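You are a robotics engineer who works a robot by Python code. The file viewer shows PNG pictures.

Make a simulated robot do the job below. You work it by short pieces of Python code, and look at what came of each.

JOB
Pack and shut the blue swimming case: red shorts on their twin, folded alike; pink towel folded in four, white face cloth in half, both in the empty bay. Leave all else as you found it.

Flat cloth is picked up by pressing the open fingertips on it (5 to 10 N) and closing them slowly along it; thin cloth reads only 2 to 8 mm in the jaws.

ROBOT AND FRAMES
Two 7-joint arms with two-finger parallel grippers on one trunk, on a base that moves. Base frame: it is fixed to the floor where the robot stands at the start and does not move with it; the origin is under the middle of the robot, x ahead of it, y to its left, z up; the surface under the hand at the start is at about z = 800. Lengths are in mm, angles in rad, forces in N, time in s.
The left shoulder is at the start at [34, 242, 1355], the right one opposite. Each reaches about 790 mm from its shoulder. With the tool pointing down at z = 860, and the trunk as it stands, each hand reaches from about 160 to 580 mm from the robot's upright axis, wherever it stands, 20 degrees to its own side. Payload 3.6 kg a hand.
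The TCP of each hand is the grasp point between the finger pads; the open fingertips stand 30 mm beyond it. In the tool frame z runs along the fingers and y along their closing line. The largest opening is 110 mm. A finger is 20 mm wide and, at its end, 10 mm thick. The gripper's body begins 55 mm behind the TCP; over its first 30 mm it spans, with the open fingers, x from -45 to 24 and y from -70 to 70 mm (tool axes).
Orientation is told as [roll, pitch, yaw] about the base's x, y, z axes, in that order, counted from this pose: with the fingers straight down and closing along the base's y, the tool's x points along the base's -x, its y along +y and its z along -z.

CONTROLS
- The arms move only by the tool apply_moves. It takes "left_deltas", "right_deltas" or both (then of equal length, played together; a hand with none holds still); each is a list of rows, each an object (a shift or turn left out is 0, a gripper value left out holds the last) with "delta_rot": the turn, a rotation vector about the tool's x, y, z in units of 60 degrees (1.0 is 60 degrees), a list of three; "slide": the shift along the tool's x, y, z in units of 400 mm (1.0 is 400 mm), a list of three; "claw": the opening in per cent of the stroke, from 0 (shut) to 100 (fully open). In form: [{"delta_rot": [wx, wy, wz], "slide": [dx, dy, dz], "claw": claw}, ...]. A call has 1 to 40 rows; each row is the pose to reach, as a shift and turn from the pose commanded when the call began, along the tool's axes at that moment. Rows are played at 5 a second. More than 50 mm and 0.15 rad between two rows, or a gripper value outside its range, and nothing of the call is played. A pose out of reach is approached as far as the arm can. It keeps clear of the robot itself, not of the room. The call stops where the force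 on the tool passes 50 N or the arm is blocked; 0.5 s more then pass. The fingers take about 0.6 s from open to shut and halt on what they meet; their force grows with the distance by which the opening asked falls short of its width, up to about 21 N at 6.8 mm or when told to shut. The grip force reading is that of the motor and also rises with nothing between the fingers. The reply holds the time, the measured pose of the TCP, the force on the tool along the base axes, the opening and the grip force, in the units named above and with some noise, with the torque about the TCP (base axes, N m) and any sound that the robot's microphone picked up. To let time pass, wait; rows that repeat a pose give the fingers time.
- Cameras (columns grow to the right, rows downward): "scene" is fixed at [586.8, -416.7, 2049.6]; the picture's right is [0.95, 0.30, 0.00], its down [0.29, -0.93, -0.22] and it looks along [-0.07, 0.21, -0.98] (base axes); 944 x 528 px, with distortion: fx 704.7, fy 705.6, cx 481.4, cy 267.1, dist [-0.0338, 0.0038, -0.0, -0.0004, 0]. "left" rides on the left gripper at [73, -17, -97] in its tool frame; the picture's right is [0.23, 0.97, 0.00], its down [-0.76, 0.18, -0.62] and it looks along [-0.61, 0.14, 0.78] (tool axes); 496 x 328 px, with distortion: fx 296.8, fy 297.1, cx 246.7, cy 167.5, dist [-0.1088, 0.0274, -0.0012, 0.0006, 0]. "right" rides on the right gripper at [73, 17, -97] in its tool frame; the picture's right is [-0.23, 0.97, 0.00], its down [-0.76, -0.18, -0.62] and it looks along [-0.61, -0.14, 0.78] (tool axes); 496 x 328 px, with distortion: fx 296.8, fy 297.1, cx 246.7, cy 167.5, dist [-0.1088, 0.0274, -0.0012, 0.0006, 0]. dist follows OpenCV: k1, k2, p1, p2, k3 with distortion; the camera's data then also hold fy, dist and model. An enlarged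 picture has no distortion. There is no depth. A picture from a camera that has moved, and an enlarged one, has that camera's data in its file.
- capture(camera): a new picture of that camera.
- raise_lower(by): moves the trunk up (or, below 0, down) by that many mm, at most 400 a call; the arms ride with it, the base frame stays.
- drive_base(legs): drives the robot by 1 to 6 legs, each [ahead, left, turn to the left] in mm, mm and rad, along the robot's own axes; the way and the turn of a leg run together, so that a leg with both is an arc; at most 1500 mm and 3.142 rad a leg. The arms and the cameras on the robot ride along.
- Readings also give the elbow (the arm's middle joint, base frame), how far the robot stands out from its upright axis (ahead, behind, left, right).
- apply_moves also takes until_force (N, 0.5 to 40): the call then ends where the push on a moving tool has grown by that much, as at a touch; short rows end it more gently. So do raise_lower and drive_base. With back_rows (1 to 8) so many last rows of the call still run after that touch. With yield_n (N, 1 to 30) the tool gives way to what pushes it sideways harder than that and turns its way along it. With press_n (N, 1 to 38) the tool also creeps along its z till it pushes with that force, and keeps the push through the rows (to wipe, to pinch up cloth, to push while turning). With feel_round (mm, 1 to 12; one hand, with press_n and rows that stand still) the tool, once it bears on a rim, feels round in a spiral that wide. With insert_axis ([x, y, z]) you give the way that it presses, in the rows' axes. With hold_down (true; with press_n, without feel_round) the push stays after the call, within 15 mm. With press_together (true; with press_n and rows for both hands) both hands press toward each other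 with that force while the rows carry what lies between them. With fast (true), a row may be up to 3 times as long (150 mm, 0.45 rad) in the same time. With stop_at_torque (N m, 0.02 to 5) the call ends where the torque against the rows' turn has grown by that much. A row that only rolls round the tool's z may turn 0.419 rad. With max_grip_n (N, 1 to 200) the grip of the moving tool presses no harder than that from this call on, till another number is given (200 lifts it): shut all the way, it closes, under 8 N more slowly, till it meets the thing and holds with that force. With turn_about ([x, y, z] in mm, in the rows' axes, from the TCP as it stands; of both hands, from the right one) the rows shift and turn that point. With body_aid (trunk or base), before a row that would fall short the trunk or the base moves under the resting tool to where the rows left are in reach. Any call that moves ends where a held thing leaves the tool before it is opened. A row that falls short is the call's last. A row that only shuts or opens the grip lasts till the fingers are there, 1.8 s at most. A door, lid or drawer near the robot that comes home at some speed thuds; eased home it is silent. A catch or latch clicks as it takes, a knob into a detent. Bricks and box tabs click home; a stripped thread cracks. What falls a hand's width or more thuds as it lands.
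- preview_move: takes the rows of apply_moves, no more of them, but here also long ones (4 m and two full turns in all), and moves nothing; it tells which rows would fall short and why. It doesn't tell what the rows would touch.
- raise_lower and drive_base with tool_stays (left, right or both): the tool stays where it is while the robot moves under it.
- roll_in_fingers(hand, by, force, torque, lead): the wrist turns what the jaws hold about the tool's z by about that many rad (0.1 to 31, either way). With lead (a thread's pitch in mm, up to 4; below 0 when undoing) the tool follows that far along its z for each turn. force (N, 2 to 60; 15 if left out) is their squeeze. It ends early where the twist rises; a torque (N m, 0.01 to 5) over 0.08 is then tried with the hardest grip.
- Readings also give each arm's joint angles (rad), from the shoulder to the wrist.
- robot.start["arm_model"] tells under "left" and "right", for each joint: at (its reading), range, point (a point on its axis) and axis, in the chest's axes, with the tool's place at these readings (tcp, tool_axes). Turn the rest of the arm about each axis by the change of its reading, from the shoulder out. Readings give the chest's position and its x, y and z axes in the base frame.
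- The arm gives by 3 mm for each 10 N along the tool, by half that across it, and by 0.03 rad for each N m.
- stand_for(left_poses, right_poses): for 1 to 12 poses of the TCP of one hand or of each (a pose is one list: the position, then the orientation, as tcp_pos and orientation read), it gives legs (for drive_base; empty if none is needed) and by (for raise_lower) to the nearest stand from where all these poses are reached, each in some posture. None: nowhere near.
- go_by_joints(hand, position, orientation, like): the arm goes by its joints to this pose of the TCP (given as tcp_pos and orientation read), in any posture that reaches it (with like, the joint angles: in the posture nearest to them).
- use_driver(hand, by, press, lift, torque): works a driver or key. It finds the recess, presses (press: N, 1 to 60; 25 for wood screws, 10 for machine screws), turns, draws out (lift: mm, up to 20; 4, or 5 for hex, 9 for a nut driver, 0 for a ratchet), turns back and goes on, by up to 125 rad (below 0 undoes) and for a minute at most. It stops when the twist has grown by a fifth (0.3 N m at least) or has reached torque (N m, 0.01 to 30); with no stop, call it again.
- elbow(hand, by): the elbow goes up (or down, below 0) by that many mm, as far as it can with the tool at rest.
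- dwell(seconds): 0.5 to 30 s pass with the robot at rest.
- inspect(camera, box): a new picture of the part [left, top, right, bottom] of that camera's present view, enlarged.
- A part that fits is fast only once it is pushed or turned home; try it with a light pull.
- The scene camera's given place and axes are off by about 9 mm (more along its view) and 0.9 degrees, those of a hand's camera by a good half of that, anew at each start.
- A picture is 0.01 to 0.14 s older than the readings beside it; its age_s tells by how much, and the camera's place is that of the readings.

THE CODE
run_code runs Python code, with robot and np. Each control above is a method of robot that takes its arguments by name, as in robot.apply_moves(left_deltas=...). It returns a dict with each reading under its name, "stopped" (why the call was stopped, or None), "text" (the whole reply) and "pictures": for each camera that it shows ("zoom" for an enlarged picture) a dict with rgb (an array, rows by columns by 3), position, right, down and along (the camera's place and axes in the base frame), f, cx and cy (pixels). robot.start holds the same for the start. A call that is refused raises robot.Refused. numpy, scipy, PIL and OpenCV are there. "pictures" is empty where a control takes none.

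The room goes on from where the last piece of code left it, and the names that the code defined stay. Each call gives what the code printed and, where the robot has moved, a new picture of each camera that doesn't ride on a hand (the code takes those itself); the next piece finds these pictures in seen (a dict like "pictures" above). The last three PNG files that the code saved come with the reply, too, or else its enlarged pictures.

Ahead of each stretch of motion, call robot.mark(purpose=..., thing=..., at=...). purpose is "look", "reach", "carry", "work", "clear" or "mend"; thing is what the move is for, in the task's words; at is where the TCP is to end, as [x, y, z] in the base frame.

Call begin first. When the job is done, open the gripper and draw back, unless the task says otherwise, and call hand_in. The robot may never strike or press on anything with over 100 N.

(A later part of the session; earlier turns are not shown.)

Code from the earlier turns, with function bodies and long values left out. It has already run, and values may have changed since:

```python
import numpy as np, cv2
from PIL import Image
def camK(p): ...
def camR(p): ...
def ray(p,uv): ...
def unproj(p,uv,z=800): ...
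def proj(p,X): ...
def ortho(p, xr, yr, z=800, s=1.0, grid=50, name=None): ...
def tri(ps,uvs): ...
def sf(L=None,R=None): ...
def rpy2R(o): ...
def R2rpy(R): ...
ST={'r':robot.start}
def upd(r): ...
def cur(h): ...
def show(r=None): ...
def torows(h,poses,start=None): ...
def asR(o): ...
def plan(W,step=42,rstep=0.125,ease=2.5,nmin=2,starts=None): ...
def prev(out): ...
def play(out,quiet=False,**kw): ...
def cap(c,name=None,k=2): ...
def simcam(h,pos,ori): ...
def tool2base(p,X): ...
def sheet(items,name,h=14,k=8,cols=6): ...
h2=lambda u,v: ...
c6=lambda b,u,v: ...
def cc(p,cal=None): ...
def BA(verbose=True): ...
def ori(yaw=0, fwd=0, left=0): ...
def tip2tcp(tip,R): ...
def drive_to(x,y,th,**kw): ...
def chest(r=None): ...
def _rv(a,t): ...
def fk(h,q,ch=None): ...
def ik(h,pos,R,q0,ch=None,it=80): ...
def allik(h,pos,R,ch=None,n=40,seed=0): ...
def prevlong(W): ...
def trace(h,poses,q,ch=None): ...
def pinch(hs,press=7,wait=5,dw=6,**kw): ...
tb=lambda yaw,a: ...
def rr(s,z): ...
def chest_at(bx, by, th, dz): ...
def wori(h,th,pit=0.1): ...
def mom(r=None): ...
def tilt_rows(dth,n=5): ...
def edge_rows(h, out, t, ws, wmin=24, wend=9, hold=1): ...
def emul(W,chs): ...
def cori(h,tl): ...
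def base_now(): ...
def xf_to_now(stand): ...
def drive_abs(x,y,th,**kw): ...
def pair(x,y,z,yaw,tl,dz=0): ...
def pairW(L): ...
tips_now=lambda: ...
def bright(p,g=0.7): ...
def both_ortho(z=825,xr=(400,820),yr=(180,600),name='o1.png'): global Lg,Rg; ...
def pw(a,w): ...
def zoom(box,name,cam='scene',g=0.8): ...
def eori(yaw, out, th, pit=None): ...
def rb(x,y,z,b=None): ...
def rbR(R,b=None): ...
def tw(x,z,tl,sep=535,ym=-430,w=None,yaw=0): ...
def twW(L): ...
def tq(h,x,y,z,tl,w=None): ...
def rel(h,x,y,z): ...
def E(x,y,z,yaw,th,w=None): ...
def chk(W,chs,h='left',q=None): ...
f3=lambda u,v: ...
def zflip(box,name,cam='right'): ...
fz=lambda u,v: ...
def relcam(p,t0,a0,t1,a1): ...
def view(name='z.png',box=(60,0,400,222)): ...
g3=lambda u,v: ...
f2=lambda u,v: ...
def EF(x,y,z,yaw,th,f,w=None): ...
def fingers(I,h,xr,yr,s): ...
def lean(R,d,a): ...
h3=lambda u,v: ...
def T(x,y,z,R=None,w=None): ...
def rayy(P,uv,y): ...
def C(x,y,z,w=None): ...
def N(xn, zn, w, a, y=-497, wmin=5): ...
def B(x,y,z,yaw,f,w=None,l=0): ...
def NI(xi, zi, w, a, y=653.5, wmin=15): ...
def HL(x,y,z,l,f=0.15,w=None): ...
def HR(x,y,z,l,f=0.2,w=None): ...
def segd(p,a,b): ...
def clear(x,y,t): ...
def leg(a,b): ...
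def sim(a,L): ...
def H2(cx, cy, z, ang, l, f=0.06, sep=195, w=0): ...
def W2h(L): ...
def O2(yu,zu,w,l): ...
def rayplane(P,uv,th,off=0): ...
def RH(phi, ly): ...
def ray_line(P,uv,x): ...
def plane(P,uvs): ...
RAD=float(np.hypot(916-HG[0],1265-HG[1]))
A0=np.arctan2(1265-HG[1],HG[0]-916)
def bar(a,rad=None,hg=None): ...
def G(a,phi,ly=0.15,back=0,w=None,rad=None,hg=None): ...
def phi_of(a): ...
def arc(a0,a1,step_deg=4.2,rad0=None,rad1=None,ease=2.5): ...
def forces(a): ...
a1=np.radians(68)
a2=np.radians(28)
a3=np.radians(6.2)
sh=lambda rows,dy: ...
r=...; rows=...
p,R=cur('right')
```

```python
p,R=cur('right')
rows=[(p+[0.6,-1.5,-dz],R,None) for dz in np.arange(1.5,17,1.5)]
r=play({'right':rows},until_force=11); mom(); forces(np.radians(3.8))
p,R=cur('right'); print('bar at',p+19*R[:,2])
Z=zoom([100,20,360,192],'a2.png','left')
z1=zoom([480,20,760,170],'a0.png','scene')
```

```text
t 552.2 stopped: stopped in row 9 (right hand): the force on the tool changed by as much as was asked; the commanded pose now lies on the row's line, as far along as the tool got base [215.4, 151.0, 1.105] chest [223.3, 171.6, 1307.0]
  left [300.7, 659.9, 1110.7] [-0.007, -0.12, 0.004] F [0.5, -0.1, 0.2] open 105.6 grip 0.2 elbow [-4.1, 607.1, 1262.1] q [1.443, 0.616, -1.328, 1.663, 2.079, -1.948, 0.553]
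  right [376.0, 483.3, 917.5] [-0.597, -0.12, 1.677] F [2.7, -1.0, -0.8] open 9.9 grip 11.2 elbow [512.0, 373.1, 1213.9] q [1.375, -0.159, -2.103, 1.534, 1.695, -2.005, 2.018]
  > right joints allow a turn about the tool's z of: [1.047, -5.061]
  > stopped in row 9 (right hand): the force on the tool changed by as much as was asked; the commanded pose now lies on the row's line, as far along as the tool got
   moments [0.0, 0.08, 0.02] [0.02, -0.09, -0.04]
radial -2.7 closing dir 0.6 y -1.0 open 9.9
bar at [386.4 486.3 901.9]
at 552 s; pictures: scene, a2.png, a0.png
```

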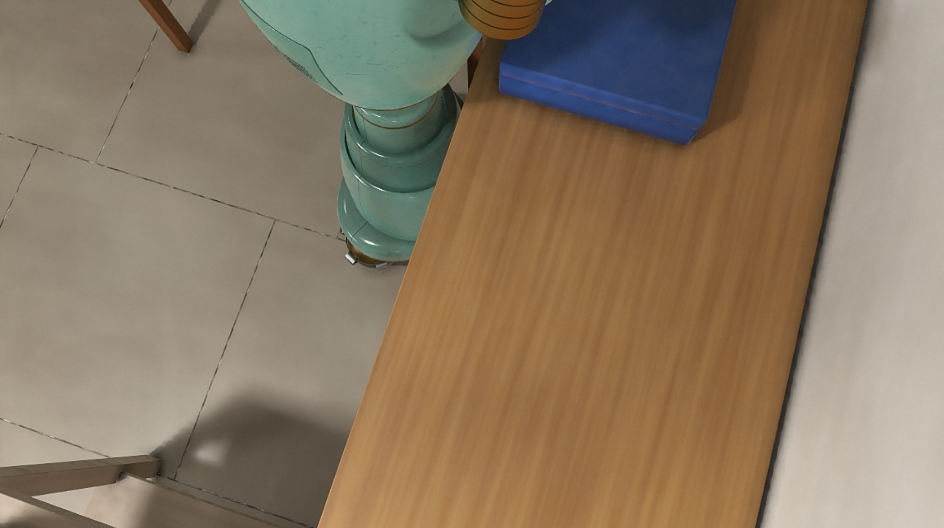

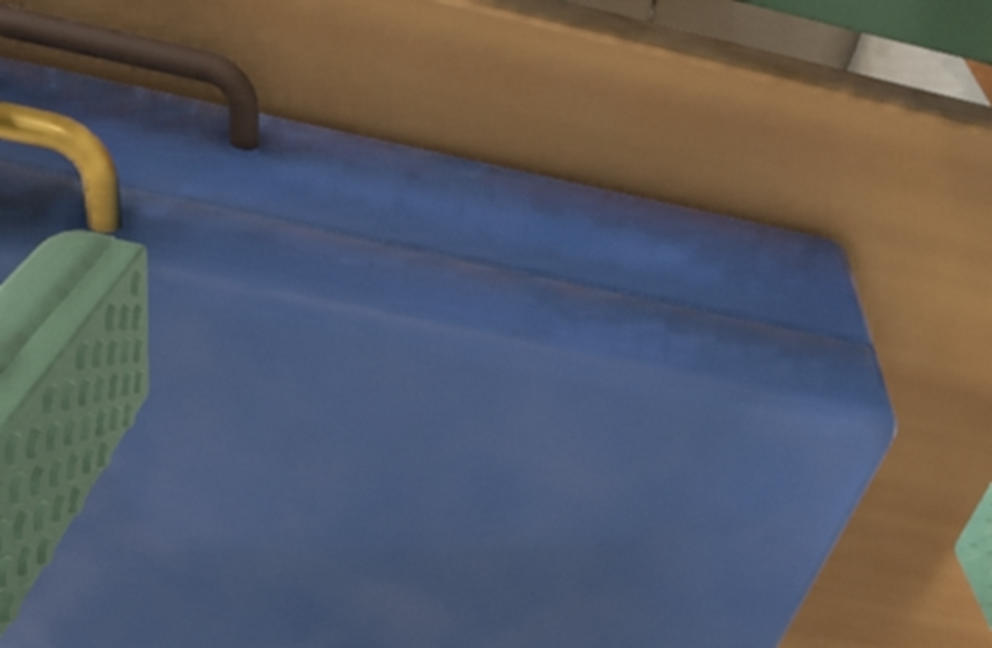

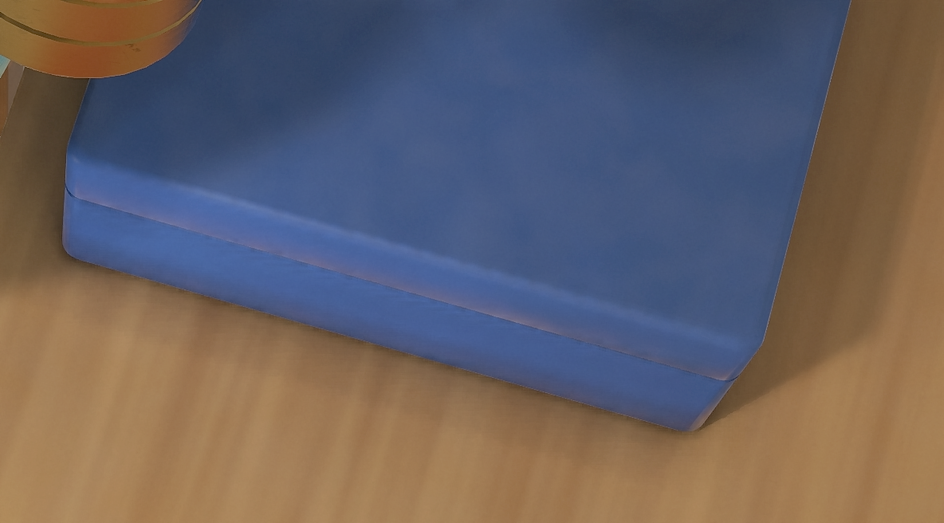

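```python
p,R=cur('right'); d=R[:,2]
robot.mark(purpose='clear',thing='lid of the blue swimming case',at=[400,420,1070])
r=play({'right':[(p+[-1,0,0],R,17),(p+[-2.5,0,0],R,19)]},quiet=True,max_grip_n=200)
W=[(p-28*d+[-3,0,0],R,20),(p-62*d+[0,-5,18],R,40),(np.array([400,420,1070.]),RH(0.25,0.1),110)]
o=plan({'right':W},step=38); r=prev(o)
if 'every row' in r['text']:
    r=play(o); mom()
pl=cap('left','a2.png',2); pr2=cap('right','a3.png',2)
S1=cap('scene'); S0=robot.start['pictures']['scene']['rgb']
Image.fromarray(np.vstack([S0[0:170,450:900],S1['rgb'][0:170,450:900]])).resize((1350,1020),Image.LANCZOS).save('a1.png')
```

```text
7 rows; every row is in reach
t 555.8 stopped: None base [215.3, 151.0, 1.105] chest [222.7, 172.0, 1306.9]
  left [300.6, 660.4, 1110.5] [-0.007, -0.12, 0.004] F [0.4, 0.1, 0.3] open 105.6 grip 0.0 elbow [-3.8, 608.2, 1262.1] q [1.443, 0.616, -1.328, 1.663, 2.08, -1.95, 0.553]
  right [400.4, 419.4, 1069.8] [-0.248, -0.098, 1.592] F [-0.7, -0.1, 0.2] open 110.0 grip 0.0 elbow [630.1, 335.0, 1311.0] q [1.67, 0.248, -1.787, 2.152, 2.0, -1.967, 2.089]
  > right joints allow a turn about the tool's z of: [1.047, -5.585]
   moments [-0.02, 0.06, 0.02] [0.03, -0.08, 0.01]
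at 556 s; pictures: scene, a2.png, a3.png, a1.png
```

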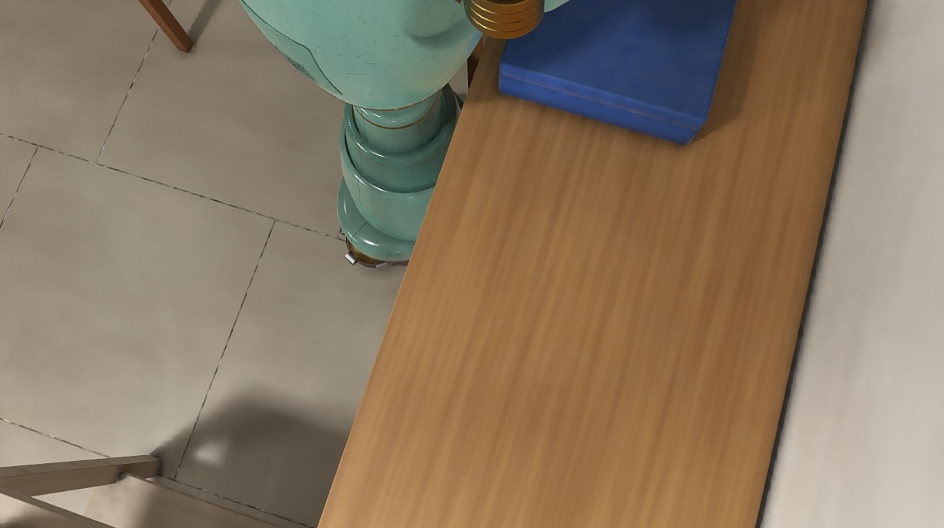

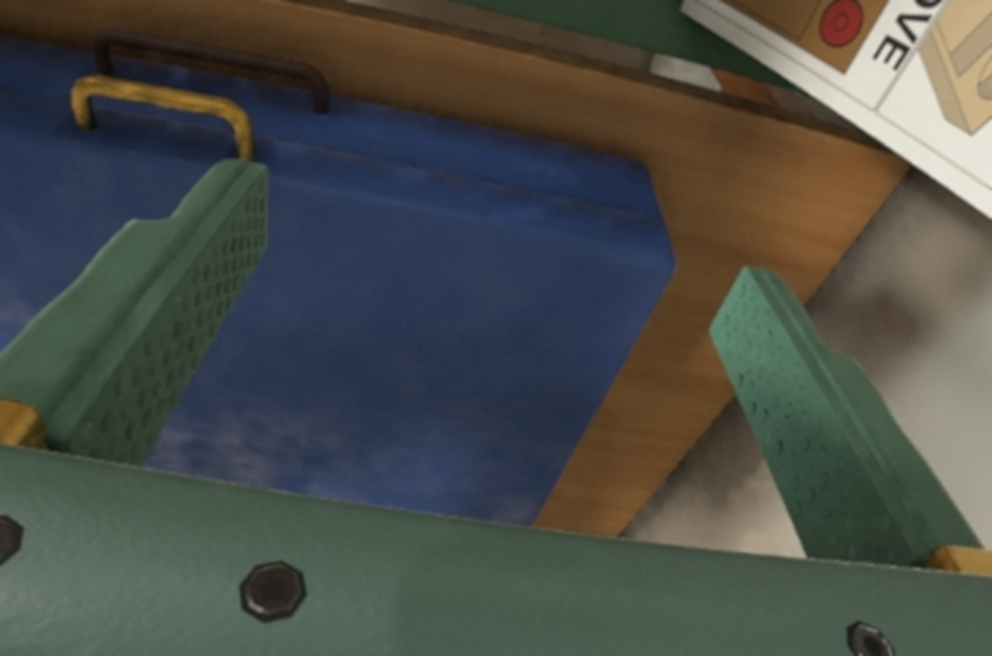

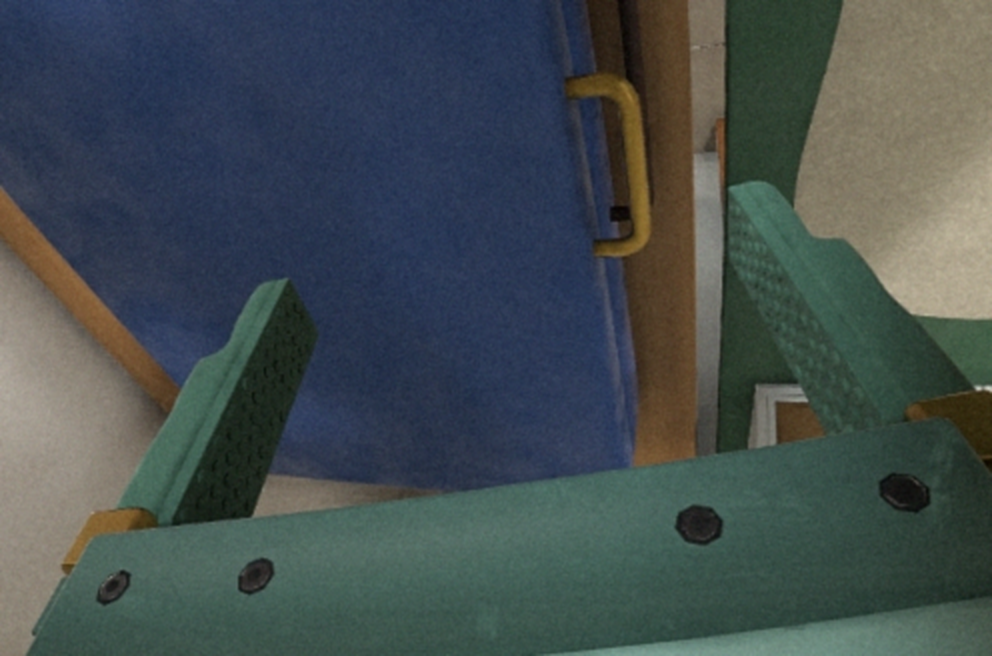

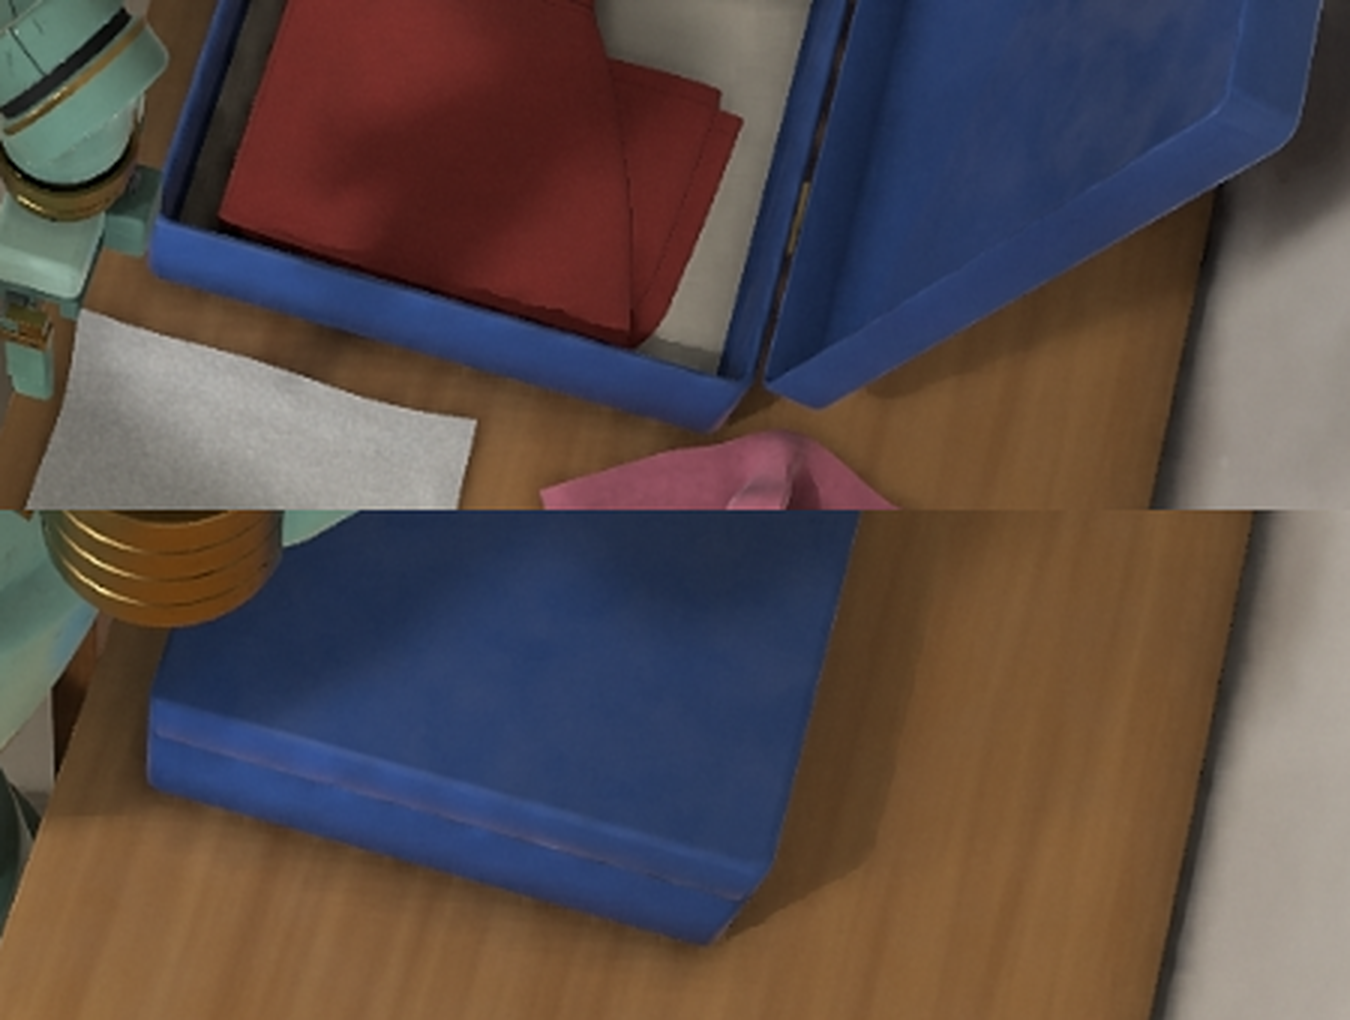

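Request:
hand_in()

```text
Handed in.
```

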